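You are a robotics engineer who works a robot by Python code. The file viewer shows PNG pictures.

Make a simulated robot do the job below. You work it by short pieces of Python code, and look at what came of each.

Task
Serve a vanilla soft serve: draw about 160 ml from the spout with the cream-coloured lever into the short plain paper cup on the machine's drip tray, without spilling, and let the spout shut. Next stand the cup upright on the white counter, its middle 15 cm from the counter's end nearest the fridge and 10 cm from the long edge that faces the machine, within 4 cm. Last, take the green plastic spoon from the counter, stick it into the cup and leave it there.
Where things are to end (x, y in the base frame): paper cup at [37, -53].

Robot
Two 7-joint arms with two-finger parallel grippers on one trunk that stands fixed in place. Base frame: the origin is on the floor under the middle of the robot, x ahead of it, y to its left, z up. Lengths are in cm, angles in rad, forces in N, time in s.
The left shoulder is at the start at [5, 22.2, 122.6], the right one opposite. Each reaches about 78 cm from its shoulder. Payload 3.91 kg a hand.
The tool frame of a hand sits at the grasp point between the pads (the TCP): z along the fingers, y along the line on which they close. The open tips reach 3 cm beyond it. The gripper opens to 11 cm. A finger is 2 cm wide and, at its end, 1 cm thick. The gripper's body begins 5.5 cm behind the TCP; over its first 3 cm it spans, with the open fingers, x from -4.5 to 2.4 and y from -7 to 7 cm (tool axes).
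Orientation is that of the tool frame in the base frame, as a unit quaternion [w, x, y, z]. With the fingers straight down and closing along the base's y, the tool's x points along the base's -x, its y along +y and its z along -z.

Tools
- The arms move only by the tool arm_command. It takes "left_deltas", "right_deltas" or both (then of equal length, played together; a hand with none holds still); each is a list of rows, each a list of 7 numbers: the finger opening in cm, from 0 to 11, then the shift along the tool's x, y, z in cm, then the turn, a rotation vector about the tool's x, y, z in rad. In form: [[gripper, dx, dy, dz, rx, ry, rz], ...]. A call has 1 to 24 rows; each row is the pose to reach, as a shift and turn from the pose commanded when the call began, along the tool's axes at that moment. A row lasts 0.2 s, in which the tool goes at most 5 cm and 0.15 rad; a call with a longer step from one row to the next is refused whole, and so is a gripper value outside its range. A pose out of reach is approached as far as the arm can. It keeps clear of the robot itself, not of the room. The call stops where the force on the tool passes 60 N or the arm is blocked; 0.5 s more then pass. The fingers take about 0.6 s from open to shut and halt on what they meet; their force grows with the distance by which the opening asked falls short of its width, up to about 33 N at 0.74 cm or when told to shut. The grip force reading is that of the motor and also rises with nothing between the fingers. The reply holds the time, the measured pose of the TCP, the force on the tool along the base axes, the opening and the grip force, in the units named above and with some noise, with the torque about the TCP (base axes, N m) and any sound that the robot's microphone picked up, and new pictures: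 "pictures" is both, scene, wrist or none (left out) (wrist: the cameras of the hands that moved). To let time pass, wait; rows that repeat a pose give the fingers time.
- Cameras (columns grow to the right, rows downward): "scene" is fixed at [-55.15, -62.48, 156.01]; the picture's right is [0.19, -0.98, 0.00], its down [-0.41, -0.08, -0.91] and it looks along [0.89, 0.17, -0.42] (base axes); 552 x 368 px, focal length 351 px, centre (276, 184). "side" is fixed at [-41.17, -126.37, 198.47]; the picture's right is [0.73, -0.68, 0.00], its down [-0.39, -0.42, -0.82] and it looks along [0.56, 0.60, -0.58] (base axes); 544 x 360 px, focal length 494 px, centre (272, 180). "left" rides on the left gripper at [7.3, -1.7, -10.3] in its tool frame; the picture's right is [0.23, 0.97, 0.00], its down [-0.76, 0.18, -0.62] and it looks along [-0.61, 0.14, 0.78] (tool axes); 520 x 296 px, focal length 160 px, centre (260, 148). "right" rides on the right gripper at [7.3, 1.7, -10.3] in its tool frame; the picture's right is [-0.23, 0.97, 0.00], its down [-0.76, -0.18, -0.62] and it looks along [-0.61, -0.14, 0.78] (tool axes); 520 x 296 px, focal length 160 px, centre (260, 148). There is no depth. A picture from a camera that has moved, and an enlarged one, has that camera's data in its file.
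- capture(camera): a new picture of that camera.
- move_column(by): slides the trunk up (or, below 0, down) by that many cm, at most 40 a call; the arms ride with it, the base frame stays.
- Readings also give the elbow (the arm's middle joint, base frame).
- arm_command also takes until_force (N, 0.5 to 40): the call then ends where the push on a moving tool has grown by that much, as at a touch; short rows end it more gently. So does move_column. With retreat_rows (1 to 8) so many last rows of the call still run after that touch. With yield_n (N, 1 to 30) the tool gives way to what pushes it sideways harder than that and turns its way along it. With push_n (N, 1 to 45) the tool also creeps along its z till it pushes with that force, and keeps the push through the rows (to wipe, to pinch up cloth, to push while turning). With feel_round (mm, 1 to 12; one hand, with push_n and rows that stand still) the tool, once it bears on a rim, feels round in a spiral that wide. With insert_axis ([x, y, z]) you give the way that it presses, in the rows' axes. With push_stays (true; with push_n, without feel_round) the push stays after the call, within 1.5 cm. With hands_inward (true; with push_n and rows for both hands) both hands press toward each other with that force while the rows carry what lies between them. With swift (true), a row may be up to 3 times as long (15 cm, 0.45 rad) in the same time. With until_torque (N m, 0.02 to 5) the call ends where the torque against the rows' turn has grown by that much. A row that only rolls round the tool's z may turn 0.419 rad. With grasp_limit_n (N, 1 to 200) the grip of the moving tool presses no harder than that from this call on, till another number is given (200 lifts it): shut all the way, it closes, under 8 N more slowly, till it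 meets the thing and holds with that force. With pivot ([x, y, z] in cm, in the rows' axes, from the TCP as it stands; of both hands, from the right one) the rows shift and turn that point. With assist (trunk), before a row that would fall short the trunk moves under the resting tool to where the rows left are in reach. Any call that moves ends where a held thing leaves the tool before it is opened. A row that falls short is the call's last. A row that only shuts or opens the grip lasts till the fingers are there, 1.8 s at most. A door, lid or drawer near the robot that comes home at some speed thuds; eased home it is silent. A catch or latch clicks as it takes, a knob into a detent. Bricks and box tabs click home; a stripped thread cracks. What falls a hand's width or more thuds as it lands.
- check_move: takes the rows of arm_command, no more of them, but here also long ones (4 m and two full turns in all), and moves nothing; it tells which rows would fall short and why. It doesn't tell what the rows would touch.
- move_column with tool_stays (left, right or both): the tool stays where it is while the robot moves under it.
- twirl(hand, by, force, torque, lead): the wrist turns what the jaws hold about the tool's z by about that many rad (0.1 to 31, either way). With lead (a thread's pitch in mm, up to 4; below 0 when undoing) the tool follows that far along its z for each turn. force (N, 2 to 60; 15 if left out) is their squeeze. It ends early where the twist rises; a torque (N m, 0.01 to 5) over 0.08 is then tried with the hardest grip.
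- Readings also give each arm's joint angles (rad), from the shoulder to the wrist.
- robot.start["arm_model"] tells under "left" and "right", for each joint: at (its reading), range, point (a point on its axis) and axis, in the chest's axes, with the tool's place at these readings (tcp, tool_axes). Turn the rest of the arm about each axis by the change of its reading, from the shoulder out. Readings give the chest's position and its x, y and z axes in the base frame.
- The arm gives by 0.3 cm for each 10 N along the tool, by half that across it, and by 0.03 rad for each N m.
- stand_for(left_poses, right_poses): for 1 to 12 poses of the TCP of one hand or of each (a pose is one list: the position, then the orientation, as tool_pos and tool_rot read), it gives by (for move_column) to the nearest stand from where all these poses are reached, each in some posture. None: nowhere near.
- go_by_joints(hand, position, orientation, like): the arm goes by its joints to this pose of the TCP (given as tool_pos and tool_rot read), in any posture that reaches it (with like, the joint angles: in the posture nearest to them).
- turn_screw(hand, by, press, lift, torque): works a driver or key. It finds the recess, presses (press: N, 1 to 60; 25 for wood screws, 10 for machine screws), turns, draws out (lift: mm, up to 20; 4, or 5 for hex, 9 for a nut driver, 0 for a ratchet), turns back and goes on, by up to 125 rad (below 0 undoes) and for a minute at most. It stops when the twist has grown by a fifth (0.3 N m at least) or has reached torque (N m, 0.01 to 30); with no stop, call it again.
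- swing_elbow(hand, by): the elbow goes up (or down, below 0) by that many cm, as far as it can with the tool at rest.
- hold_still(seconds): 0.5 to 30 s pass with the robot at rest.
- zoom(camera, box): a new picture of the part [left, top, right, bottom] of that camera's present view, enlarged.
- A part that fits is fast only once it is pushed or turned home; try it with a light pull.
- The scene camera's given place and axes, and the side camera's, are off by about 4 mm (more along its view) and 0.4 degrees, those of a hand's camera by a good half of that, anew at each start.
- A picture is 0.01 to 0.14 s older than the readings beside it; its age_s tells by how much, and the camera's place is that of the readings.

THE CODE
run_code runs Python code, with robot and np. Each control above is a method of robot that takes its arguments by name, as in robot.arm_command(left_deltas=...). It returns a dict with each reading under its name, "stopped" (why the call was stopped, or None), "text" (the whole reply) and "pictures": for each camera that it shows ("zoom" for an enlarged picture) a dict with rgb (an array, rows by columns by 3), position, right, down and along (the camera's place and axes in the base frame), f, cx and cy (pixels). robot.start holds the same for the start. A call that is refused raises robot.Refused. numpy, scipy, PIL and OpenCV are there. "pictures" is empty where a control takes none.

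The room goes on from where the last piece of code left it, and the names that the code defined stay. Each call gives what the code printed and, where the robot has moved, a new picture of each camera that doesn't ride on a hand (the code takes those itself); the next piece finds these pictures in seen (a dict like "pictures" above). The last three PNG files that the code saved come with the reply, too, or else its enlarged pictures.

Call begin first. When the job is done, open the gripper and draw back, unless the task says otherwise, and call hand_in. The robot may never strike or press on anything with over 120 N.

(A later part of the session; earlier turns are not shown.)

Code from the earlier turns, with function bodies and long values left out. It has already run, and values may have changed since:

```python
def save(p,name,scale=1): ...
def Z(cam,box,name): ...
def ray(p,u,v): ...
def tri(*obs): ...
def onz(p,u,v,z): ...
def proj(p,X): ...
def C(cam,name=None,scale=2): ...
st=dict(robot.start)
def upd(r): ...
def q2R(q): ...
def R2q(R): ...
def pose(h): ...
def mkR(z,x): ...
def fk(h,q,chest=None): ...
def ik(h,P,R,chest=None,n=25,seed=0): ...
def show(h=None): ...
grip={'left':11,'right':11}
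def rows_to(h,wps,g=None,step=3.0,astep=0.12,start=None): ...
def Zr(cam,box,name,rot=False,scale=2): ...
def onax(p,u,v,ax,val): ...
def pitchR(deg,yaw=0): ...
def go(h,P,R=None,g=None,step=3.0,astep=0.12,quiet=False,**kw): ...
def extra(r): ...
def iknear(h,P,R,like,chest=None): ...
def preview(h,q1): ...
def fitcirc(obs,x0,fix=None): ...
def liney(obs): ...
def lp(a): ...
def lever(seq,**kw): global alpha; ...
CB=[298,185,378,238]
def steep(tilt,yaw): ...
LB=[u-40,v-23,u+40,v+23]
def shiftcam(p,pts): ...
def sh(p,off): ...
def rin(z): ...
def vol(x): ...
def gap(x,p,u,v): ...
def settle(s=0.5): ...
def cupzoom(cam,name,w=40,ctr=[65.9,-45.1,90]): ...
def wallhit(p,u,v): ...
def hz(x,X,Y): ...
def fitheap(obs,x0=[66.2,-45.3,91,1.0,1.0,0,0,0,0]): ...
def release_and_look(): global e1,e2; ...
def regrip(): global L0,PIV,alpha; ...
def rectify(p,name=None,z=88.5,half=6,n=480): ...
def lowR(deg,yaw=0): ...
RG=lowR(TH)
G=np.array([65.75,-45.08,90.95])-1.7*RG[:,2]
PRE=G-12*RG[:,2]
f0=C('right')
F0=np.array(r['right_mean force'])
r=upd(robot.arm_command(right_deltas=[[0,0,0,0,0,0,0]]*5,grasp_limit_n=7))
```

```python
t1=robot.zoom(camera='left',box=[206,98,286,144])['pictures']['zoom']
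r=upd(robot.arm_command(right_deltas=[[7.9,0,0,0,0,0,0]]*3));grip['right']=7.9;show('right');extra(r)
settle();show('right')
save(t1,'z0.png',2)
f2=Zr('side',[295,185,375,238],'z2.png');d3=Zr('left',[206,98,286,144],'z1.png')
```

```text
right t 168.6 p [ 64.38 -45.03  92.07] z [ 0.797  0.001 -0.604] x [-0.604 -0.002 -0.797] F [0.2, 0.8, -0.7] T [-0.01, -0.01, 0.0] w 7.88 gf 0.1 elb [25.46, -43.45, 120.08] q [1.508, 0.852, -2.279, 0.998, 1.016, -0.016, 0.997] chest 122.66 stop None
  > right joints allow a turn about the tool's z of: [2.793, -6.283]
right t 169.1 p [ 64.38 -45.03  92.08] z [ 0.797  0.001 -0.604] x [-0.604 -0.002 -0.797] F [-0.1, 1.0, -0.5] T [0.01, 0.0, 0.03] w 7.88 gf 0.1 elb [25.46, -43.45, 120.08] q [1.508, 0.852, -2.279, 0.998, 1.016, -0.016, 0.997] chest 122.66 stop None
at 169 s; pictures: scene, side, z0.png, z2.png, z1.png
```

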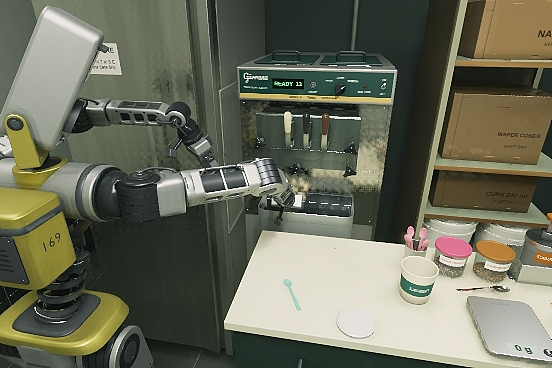

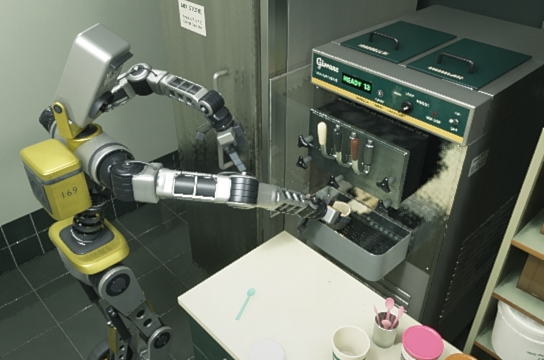

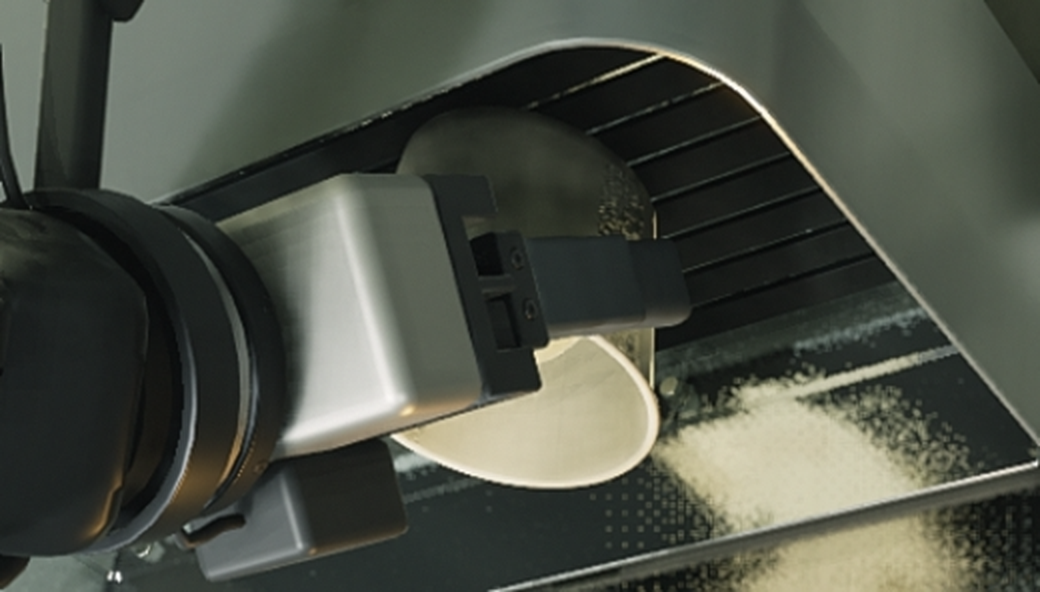

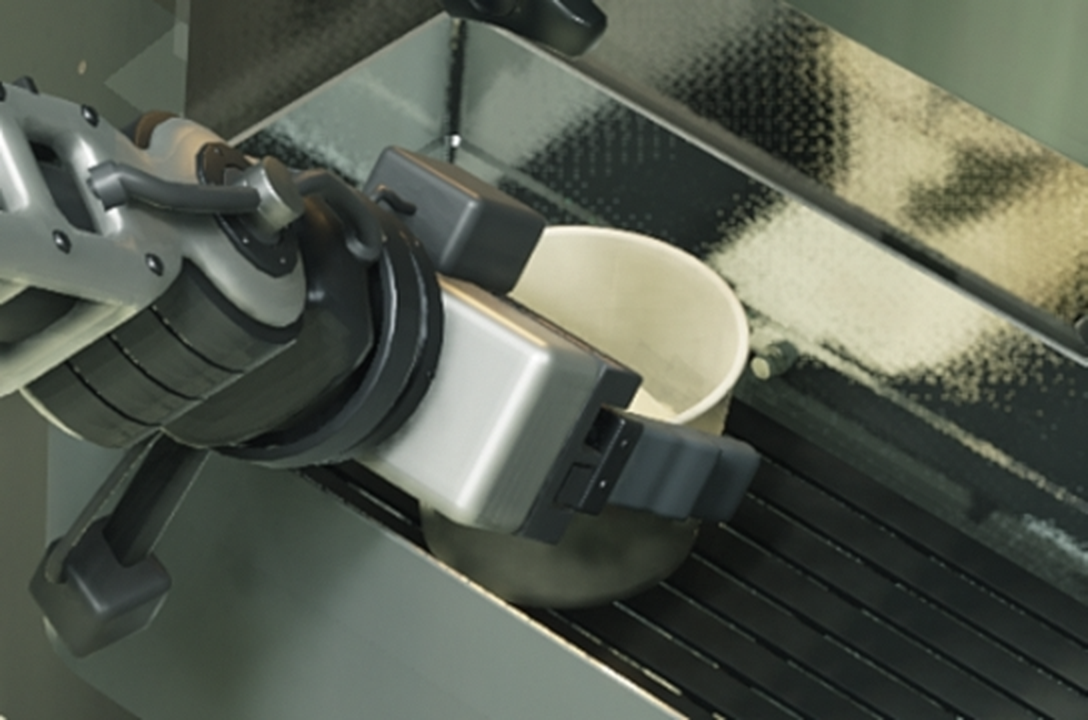

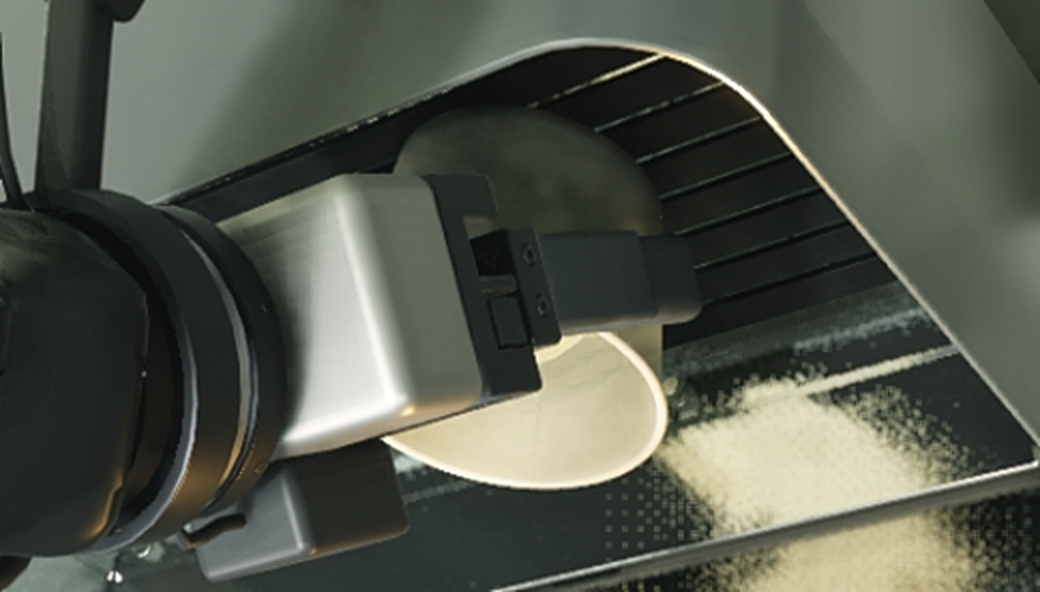

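```python
r=upd(robot.arm_command(right_deltas=[[8.6,0,0,0,0,0,0],[9.3,0,0,0,0,0,0],[9.8,0,0,0,0,0,0],[9.8,0,0,0,0,0,0]]));settle();show('right')
f2=Zr('side',[295,185,375,238],'z2.png');d3=Zr('left',[206,98,286,144],'z1.png')
for w in (9.2,8.8,8.45,8.1):
    r=upd(robot.arm_command(right_deltas=[[w,0,0,0,0,0,0]]*3));settle();print(w,st['right_gripper_width'],st['right_gripper_force'],st['right_mean force'])
grip['right']=8.1
d4=Zr('left',[206,98,286,144],'z3.png')
```

```text
right t 170.8 p [ 64.37 -45.04  92.08] z [ 0.797  0.001 -0.604] x [-0.604 -0.002 -0.797] F [0.0, -0.2, 0.2] T [-0.03, -0.02, 0.0] w 9.76 gf 0.1 elb [25.46, -43.45, 120.08] q [1.508, 0.852, -2.279, 0.998, 1.016, -0.016, 0.997] chest 122.66 stop None
9.2 9.56 0.5 [0.01, -0.25, 0.06]
8.8 9.36 0.0 [0.02, 0.65, -0.05]
8.45 8.45 0.0 [0.09, -0.24, -0.34]
8.1 8.06 0.0 [0.07, 0.12, 0.32]
at 177 s; pictures: scene, side, z2.png, z1.png, z3.png
```

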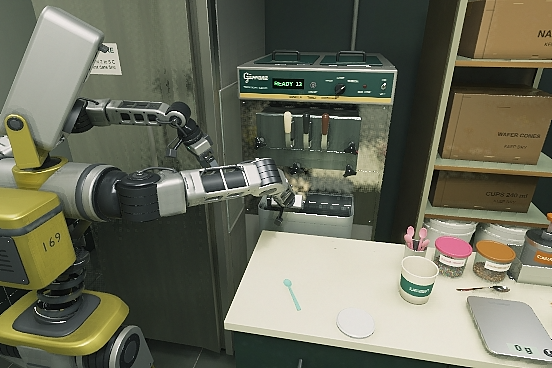

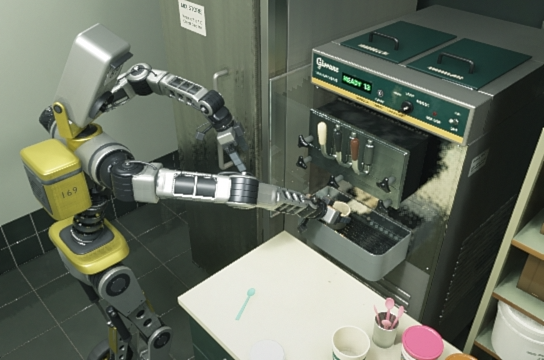

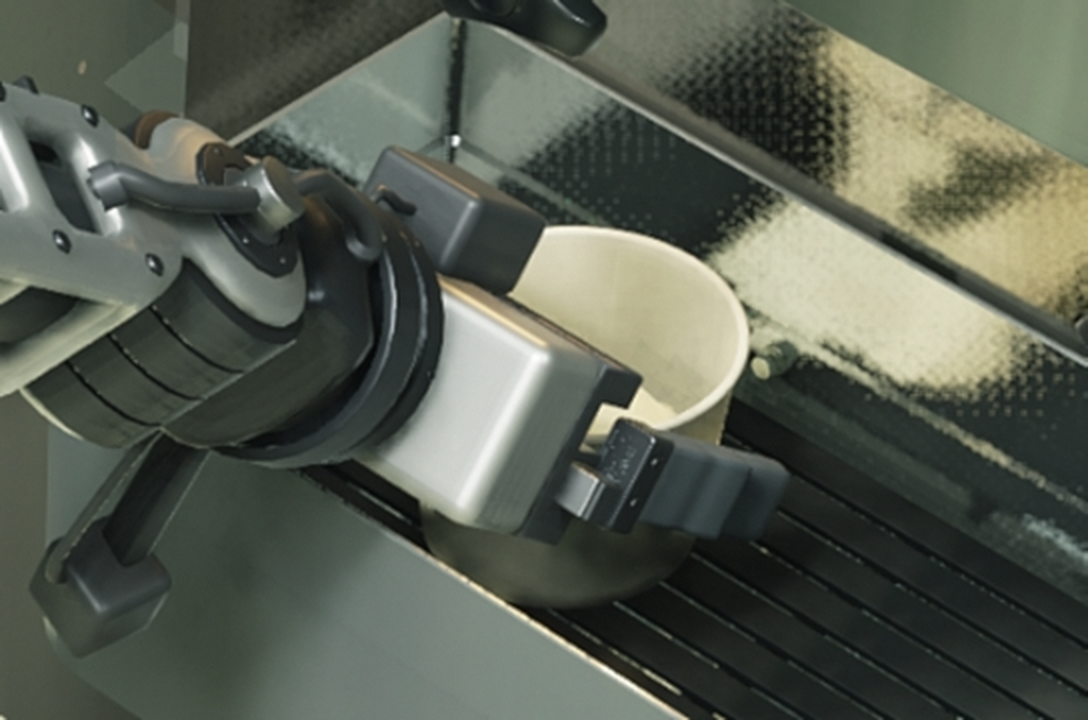

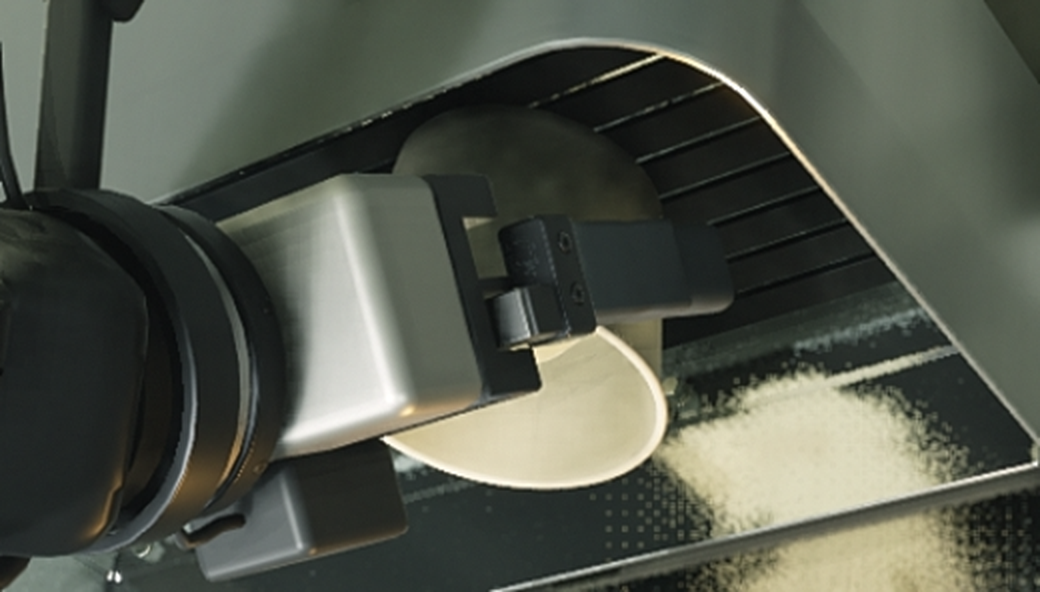

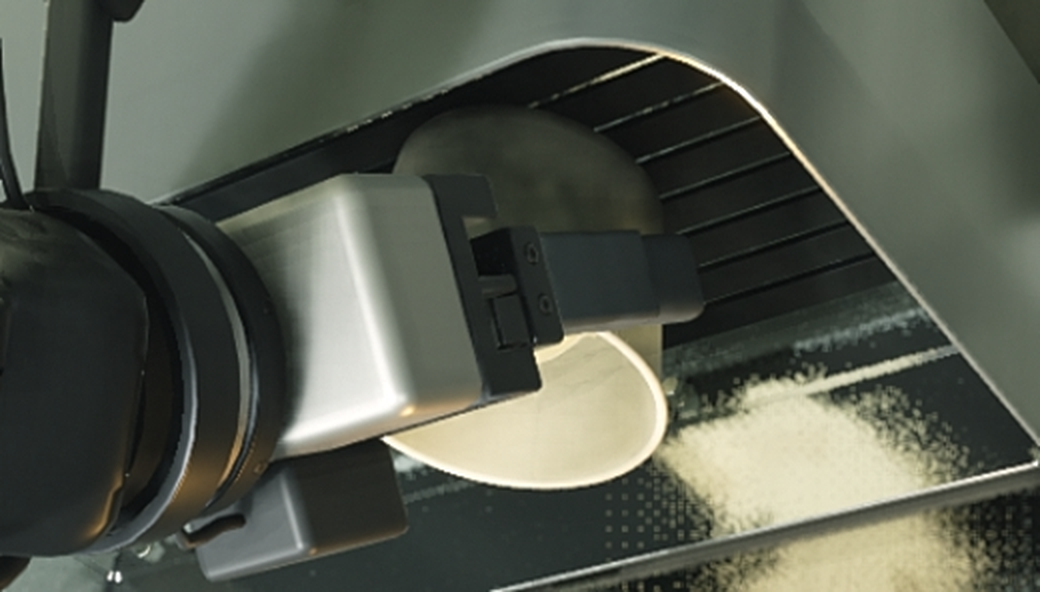

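```python
for w in (7.7,):
    r=upd(robot.arm_command(right_deltas=[[w,0,0,0,0,0,0]]*4,grasp_limit_n=3.5));print(w,st['right_gripper_width'],st['right_gripper_force']);extra(r)
    for i in range(3): settle();print(w,st['right_gripper_width'],st['right_gripper_force'],st['right_mean force'])
grip['right']=7.7
d4=Zr('left',[206,98,286,144],'z3.png')
```

```text
7.7 7.97 3.1
  > right joints allow a turn about the tool's z of: [2.793, -6.283]
  > stopped in row 4 (right hand): the held thing left the tool; the commanded pose is now the measured one
7.7 7.81 1.4 [-0.05, -0.41, 0.41]
7.7 7.71 2.0 [0.03, -0.47, 0.5]
7.7 7.69 2.4 [-0.33, 0.24, 0.16]
at 180 s; pictures: scene, side, z3.png
```

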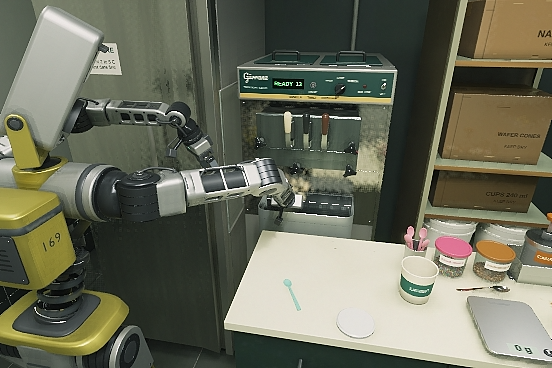

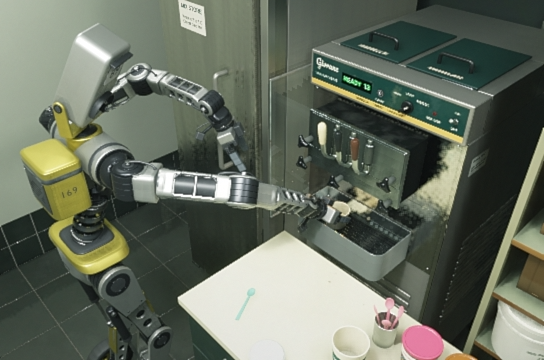

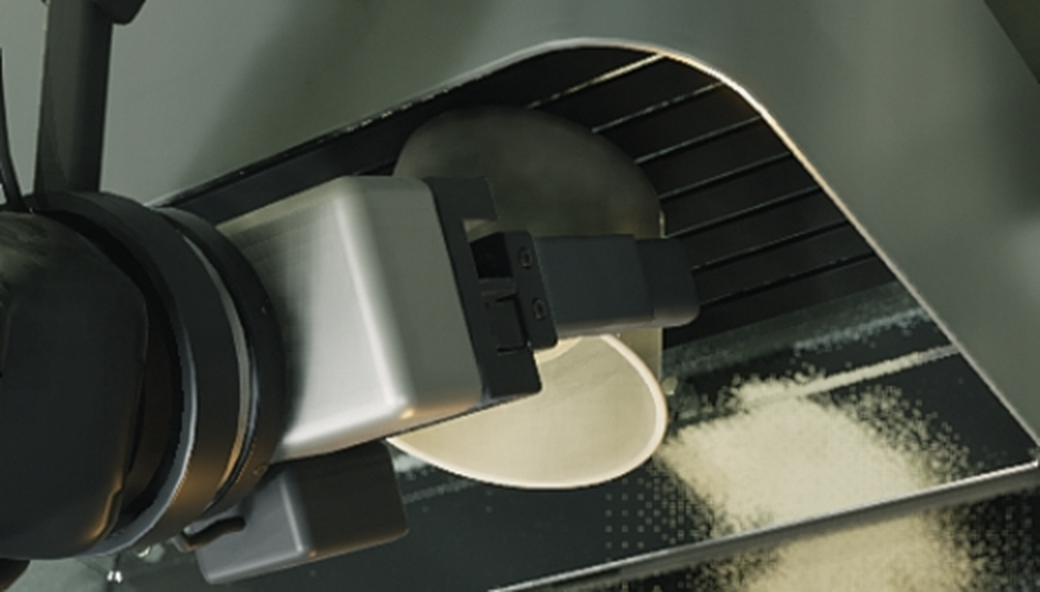

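```python
Pg=pose('right')[0];print(Pg)
go('right',Pg+[0,0,1.2],RG,step=0.2)
settle(1);r=settle(30);show('right');print('load',r['right_mean force'])
f2=Zr('side',[295,185,375,238],'z2.png');d3=Zr('left',[206,98,286,144],'z1.png')
```

```text
[ 64.36 -44.94  92.03]
right t 180.8 p [ 64.35 -44.97  92.03] z [ 0.797  0.001 -0.604] x [-0.604 -0.002 -0.797] F [0.5, 0.0, -1.0] T [0.02, 0.0, -0.02] w 7.71 gf 1.9 elb [25.68, -43.75, 120.15] q [1.51, 0.853, -2.278, 1.002, 1.014, -0.016, 0.997] chest 122.66 stop stopped in row 2 (right hand): the held thing left the tool; the commanded pose is now the measured one
  > right joints allow a turn about the tool's z of: [2.793, -6.283]
  > stopped in row 2 (right hand): the held thing left the tool; the commanded pose is now the measured one
right t 211.8 p [ 64.36 -44.94  92.02] z [ 0.797  0.001 -0.604] x [-0.604 -0.002 -0.797] F [0.9, -0.4, 0.0] T [0.04, 0.0, 0.01] w 7.71 gf 1.7 elb [25.68, -43.75, 120.15] q [1.51, 0.853, -2.278, 1.002, 1.014, -0.016, 0.997] chest 122.66 stop None
load [0.0, -0.04, -0.16]
at 212 s; pictures: scene, side, z2.png, z1.png
```

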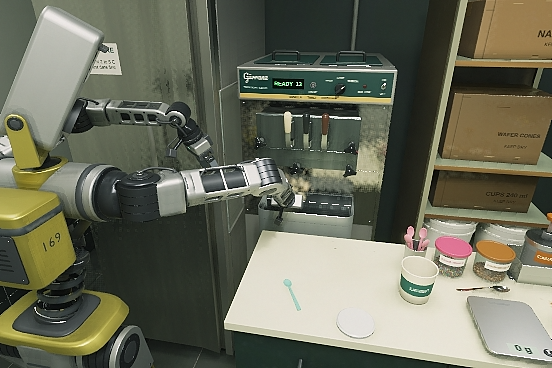

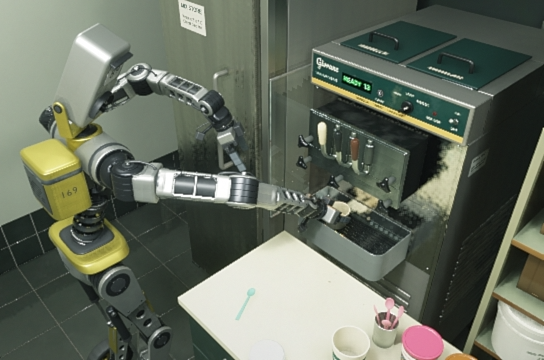

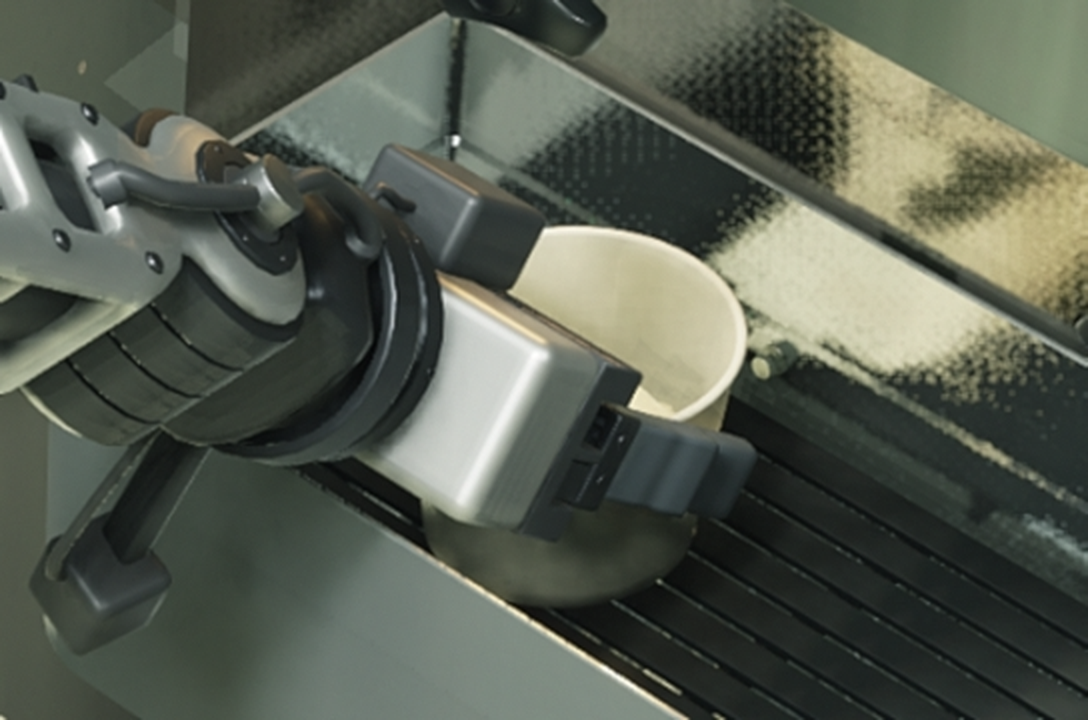

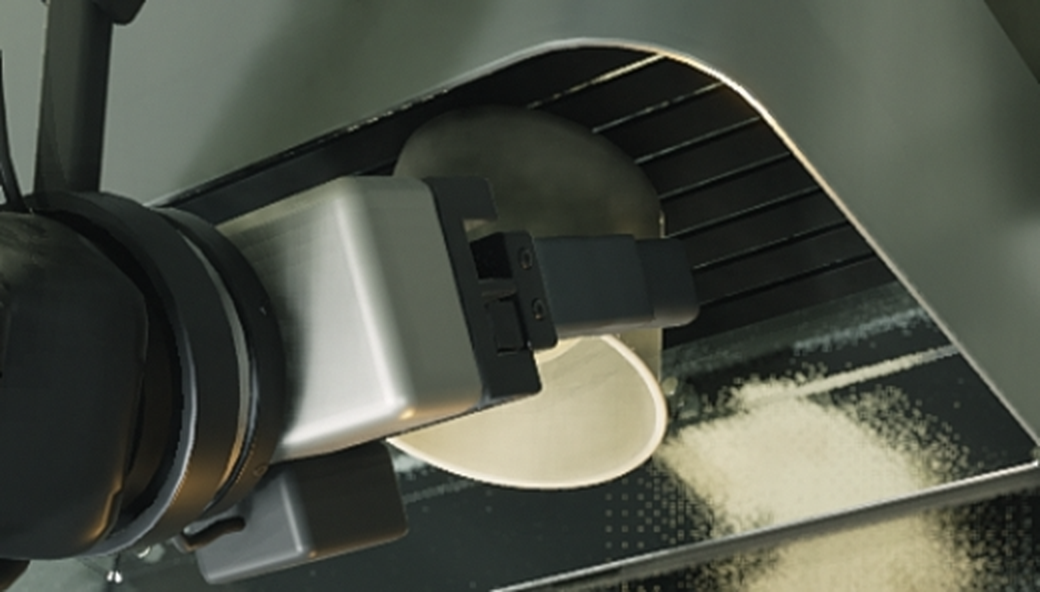

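```python
r=upd(robot.arm_command(right_deltas=[[7.5,0,0,0,0,0,0]]*4,grasp_limit_n=5));print(st['right_gripper_width'],st['right_gripper_force']);extra(r)
for i in range(4): settle();print(st['right_gripper_width'],st['right_gripper_force'],st['right_mean force'])
grip['right']=7.5
Pg=pose('right')[0];print(Pg)
r=go('right',Pg+[0,0,1.2],RG,step=0.2)
if not r['stopped']:
    settle(1);r=settle(30);show('right');print('load',r['right_mean force'])
f2=Zr('side',[295,185,375,238],'z2.png');d3=Zr('left',[206,98,286,144],'z1.png')
```

```text
8.05 1.2
  > right joints allow a turn about the tool's z of: [2.793, -6.283]
  > stopped in row 4 (right hand): the held thing left the tool; the commanded pose is now the measured one
7.77 8.3 [0.0, 0.01, 0.65]
7.52 3.1 [-0.01, 0.23, 0.74]
7.51 3.2 [-0.7, 0.24, 0.7]
7.52 2.7 [-0.11, 0.45, 0.87]
[ 64.31 -44.88  92.21]
right t 216.7 p [ 64.45 -44.99  93.34] z [ 0.797  0.003 -0.604] x [-0.604 -0.001 -0.797] F [-0.4, 0.5, -2.1] T [0.01, 0.01, -0.04] w 7.51 gf 2.4 elb [25.48, -43.95, 120.98] q [1.567, 0.86, -2.328, 1.037, 1.031, -0.023, 1.004] chest 122.66 stop None
  > right joints allow a turn about the tool's z of: [2.793, -6.283]
right t 247.7 p [ 64.43 -45.    93.31] z [ 0.796  0.001 -0.606] x [-0.606 -0.002 -0.796] F [-0.3, 0.5, -0.9] T [0.0, 0.03, 0.01] w 7.51 gf 2.0 elb [25.56, -43.76, 121.08] q [1.567, 0.86, -2.327, 1.037, 1.031, -0.023, 1.004] chest 122.66 stop None
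load [0.01, 0.03, -0.95]
at 248 s; pictures: scene, side, z2.png, z1.png
```

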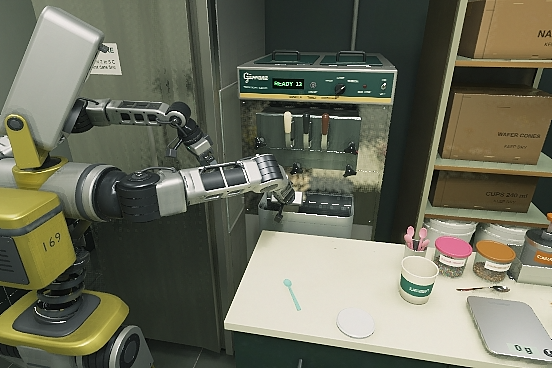

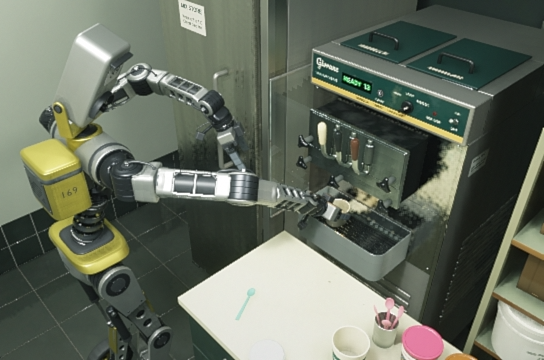

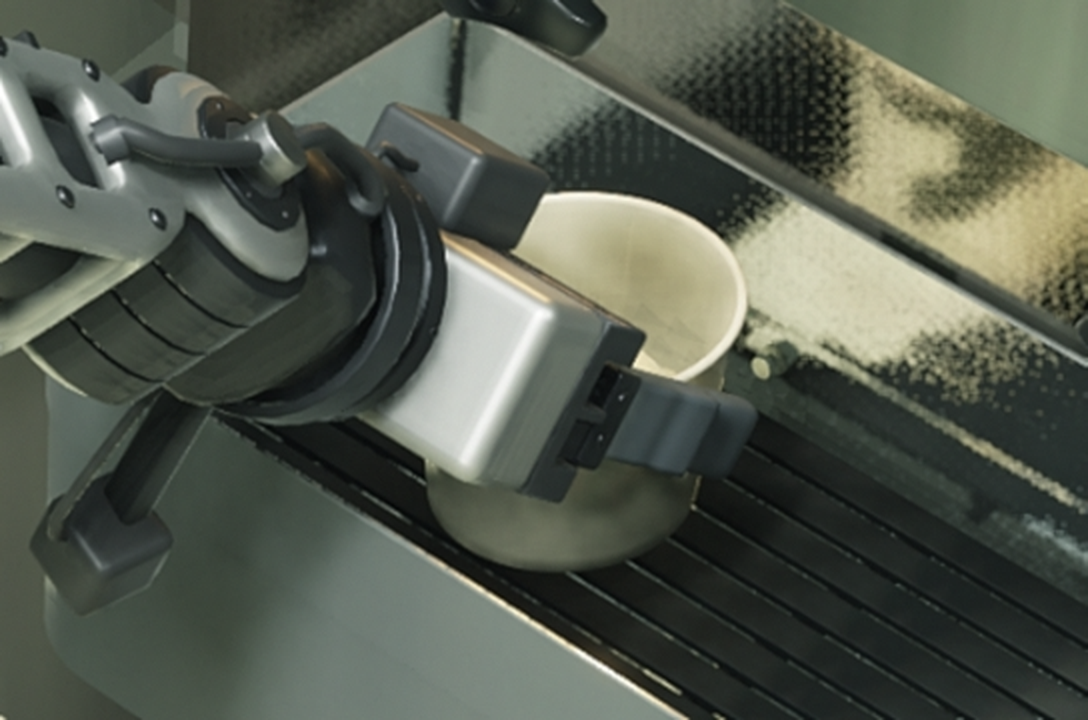

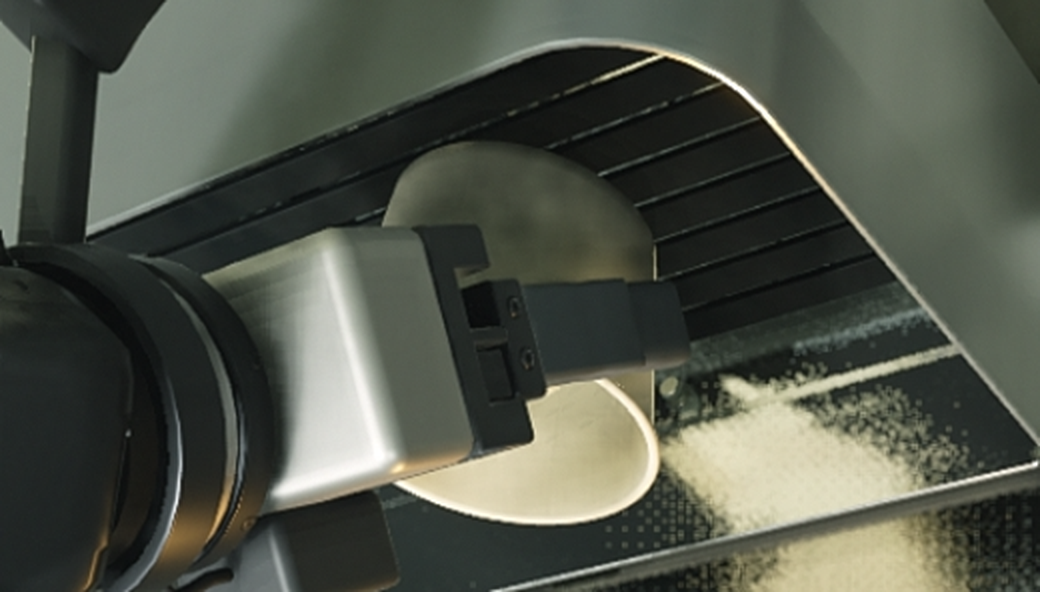

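```python
W1=[-0.95]
for i in range(2):
    r=settle(30);W1.append(r['right_mean force'][2]);print(r['right_mean force'],st['right_gripper_width'],st['right_gripper_force'])
print(np.mean(W1))
r=go('right',np.array([64.42,-45.0,92.15]),RG,step=0.2)
r=settle(1);show('right');print(r['right_mean force'])
f2=Zr('side',[295,185,375,238],'z2.png')
```

```text
[0.03, -0.03, -0.99] 7.51 2.9
[-0.02, -0.01, -0.99] 7.51 2.8
-0.9766666666666666
right t 309.3 p [ 64.34 -44.97  92.1 ] z [ 0.801  0.002 -0.599] x [-0.599  0.001 -0.801] F [0.0, 0.8, -1.0] T [0.01, 0.02, -0.01] w 7.51 gf 2.3 elb [25.17, -44.0, 119.62] q [1.491, 0.869, -2.231, 1.009, 0.997, -0.026, 0.983] chest 122.66 stop None
  > right joints allow a turn about the tool's z of: [2.793, -6.283]
right t 310.3 p [ 64.31 -45.    92.1 ] z [ 0.801  0.002 -0.599] x [-0.599  0.001 -0.801] F [-0.1, 0.7, -0.6] T [-0.02, -0.01, 0.02] w 7.51 gf 2.6 elb [24.93, -43.85, 119.88] q [1.491, 0.869, -2.232, 1.009, 0.997, -0.026, 0.983] chest 122.66 stop None
[-0.01, 0.2, -0.86]
at 310 s; pictures: scene, side, z2.png
```

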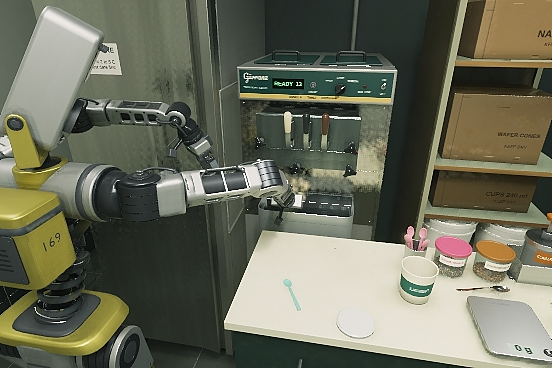

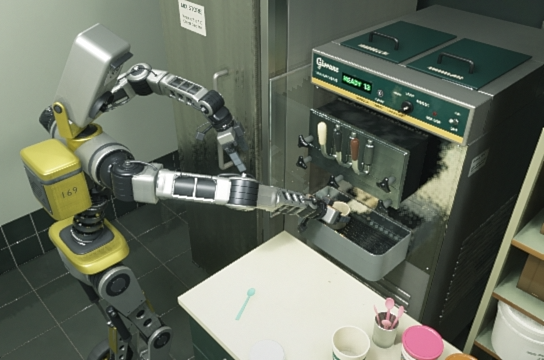

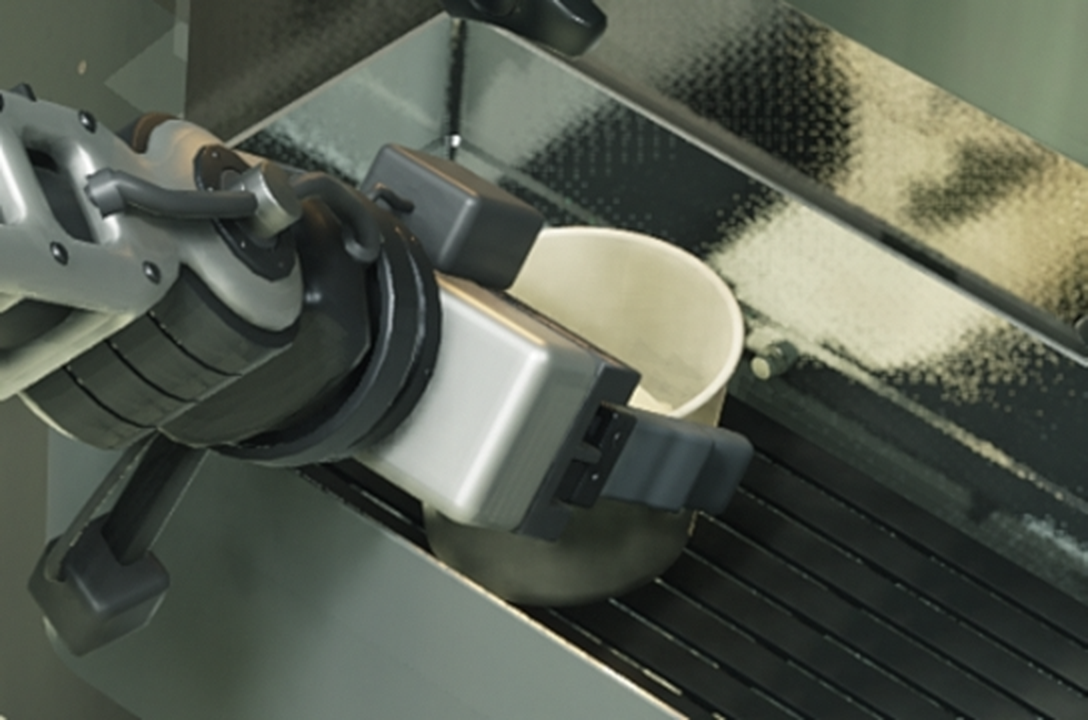

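```python
r=go('right',pose('right')[0]-[0,0,0.12],RG,step=0.06,quiet=True)
r=settle(1);print(r['right_mean force'])
r=upd(robot.arm_command(right_deltas=[[8.2,0,0,0,0,0,0],[9,0,0,0,0,0,0],[10,0,0,0,0,0,0],[11,0,0,0,0,0,0],[11,0,0,0,0,0,0]]));grip['right']=11;settle();show('right')
go('right',PRE,RG,step=1.0);go('right',[46,-47,106],RG,step=2,quiet=True);settle()
s8=Zr('side',CB,'z2.png');d5=Zr('left',LB,'z1.png')
```

```text
> right joints allow a turn about the tool's z of: [2.793, -6.283]
[-0.1, -0.08, 0.9]
right t 316.1 p [ 64.27 -45.    91.97] z [ 0.798  0.    -0.602] x [-0.602  0.    -0.798] F [-0.6, 0.9, 0.2] T [0.01, 0.02, 0.03] w 10.99 gf 0.0 elb [25.64, -43.7, 120.34] q [1.506, 0.857, -2.271, 1.002, 1.014, -0.017, 0.991] chest 122.66 stop None
right t 318.9 p [ 54.82 -45.1   99.29] z [ 0.798  0.    -0.602] x [-0.602  0.    -0.798] F [0.1, -0.4, 0.1] T [-0.02, 0.01, -0.02] w 10.99 gf 0.2 elb [14.08, -50.55, 122.13] q [1.621, 1.328, -2.03, 1.621, 0.822, -0.344, 0.888] chest 122.66 stop None
  > right joints allow a turn about the tool's z of: [2.269, -4.363]
  > right joints allow a turn about the tool's z of: [2.618, -3.491]
at 321 s; pictures: scene, side, z2.png, z1.png
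```

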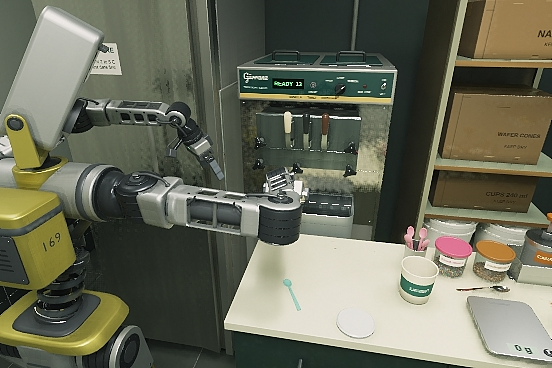

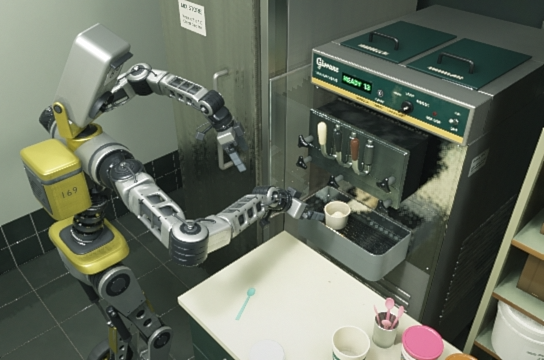

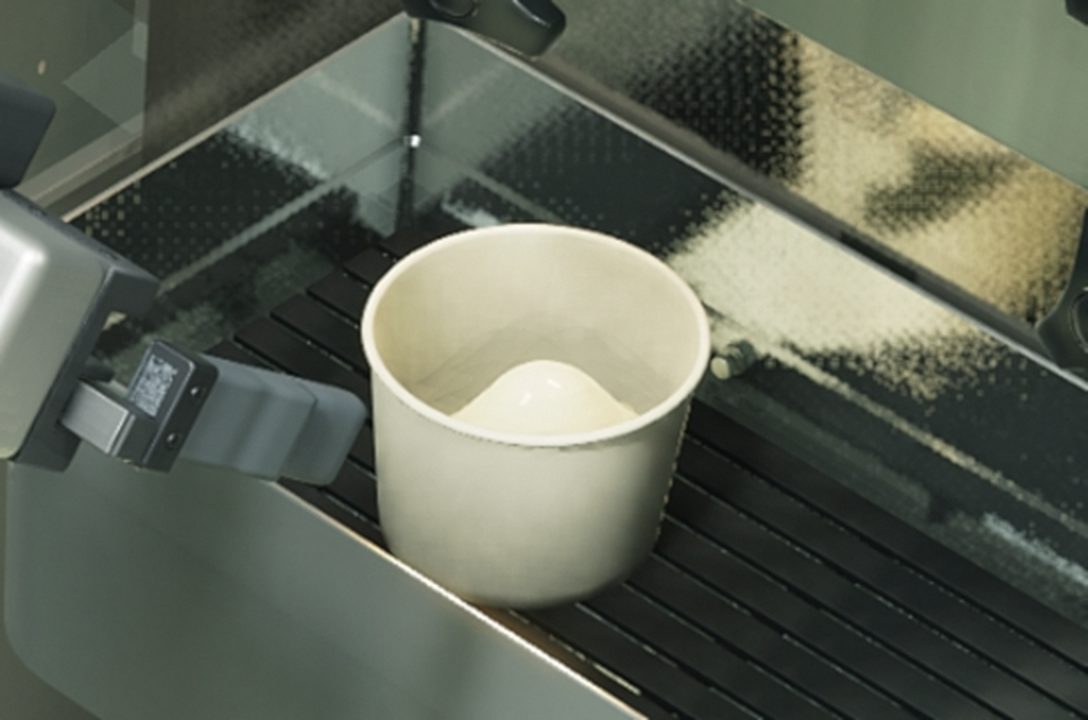

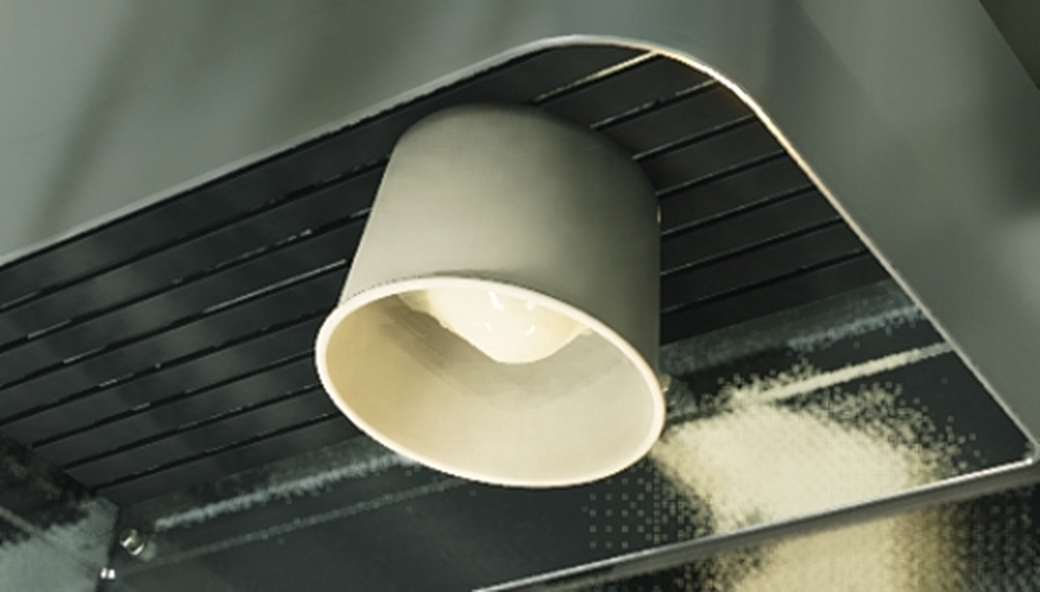

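```python
RL=lowR(25);T=np.array([53.85,-45.42,127.22])
go('right',[45,-45.4,115],RL,g=4.8,quiet=True)
go('right',T-7*RL[:,2],RL);settle()
rows=rows_to('right',[(T,RL)],step=1);print(robot.check_move(right_deltas=rows)['text'])
go('right',T,RL,step=1.0,until_force=8);settle();show('right')
c2=C('right')
```

```text
> right joints allow a turn about the tool's z of: [2.618, -3.665]
right t 324.4 p [ 47.17 -45.55 130.04] z [ 0.906  0.005 -0.424] x [-0.424 -0.004 -0.906] F [0.3, -0.7, 0.6] T [0.04, -0.02, 0.03] w 6.08 gf 0.1 elb [6.07, -52.11, 123.74] q [1.99, 1.597, -1.435, 1.888, 1.393, -1.019, 0.34] chest 122.62 stop None
  > right joints allow a turn about the tool's z of: [2.618, -3.316]
every row is in reach
right t 328.7 p [ 53.97 -45.33 127.33] z [ 0.906 -0.006 -0.423] x [-0.423  0.001 -0.906] F [0.3, -0.1, -0.3] T [-0.03, 0.02, -0.05] w 4.73 gf 0.1 elb [10.81, -51.56, 124.97] q [1.876, 1.438, -1.497, 1.724, 1.299, -0.857, 0.386] chest 123.11 stop None
  > right joints allow a turn about the tool's z of: [2.618, -3.316]
right t 329.2 p [ 53.97 -45.32 127.36] z [ 0.907 -0.004 -0.421] x [-0.421 -0.    -0.907] F [-0.2, 0.4, 0.8] T [0.02, -0.02, -0.01] w 4.73 gf 0.1 elb [10.81, -51.56, 124.97] q [1.876, 1.438, -1.497, 1.724, 1.299, -0.857, 0.386] chest 123.11 stop None
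at 329 s; pictures: scene, side, right.png
```

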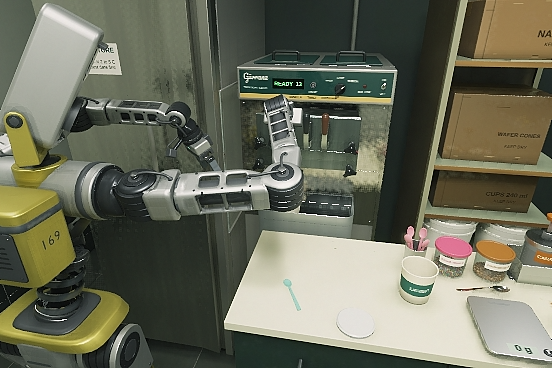

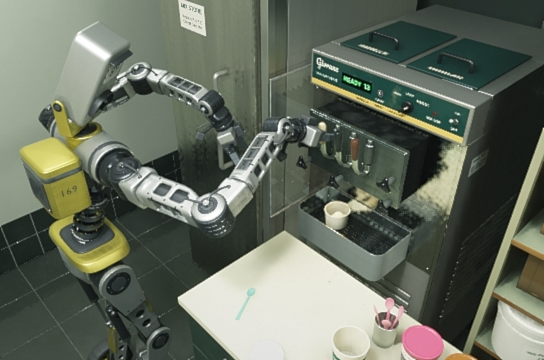

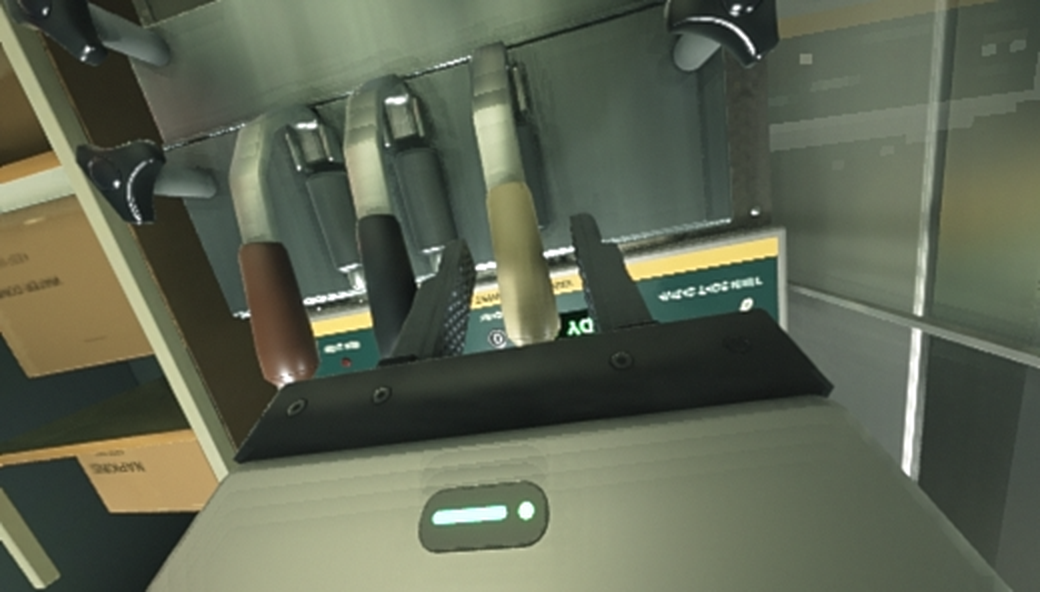

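```python
r=upd(robot.arm_command(right_deltas=[[0,0,0,0,0,0,0]]*4,grasp_limit_n=25));grip['right']=0;settle();show('right')
assert 2.0<st['right_gripper_width']<2.5
L0=pose('right');PIV=np.array([61.2,L0[0][1],117.7]);alpha=0.0
seq=[7,14,20,20,20,14,7,0]
ck=robot.check_move(right_deltas=rows_to('right',[lp(a) for a in seq],g=0,astep=.15))['text'];print(ck)
assert 'every row' in ck
lever(seq)
t2=robot.zoom(camera='side',box=CB)['pictures']['zoom']
lever([0,0])
settle(3)
save(t2,'z1.png',2);s9=Zr('side',CB,'z2.png');d6=Zr('left',LB,'z3.png')
```

```text
right t 331.6 p [ 53.97 -45.31 127.41] z [ 0.906 -0.004 -0.423] x [-0.423 -0.    -0.906] F [0.0, 0.3, -0.1] T [0.04, 0.03, -0.02] w 2.3 gf 22.5 elb [10.81, -51.56, 124.97] q [1.876, 1.438, -1.497, 1.726, 1.297, -0.859, 0.387] chest 123.11 stop None
every row is in reach
a 0 t 333.5 err [-0.03  0.   -0.02] Ftan 2.5 Frad 2.5 Fy 3.1 T [-0.01, 0.0, -0.01] w 2.31 None
a 0 t 334.1 err [-0.03  0.   -0.02] Ftan 3.5 Frad 2.2 Fy 2.4 T [0.0, 0.03, 0.02] w 2.29 None
at 337 s; pictures: scene, side, z1.png, z2.png, z3.png
```

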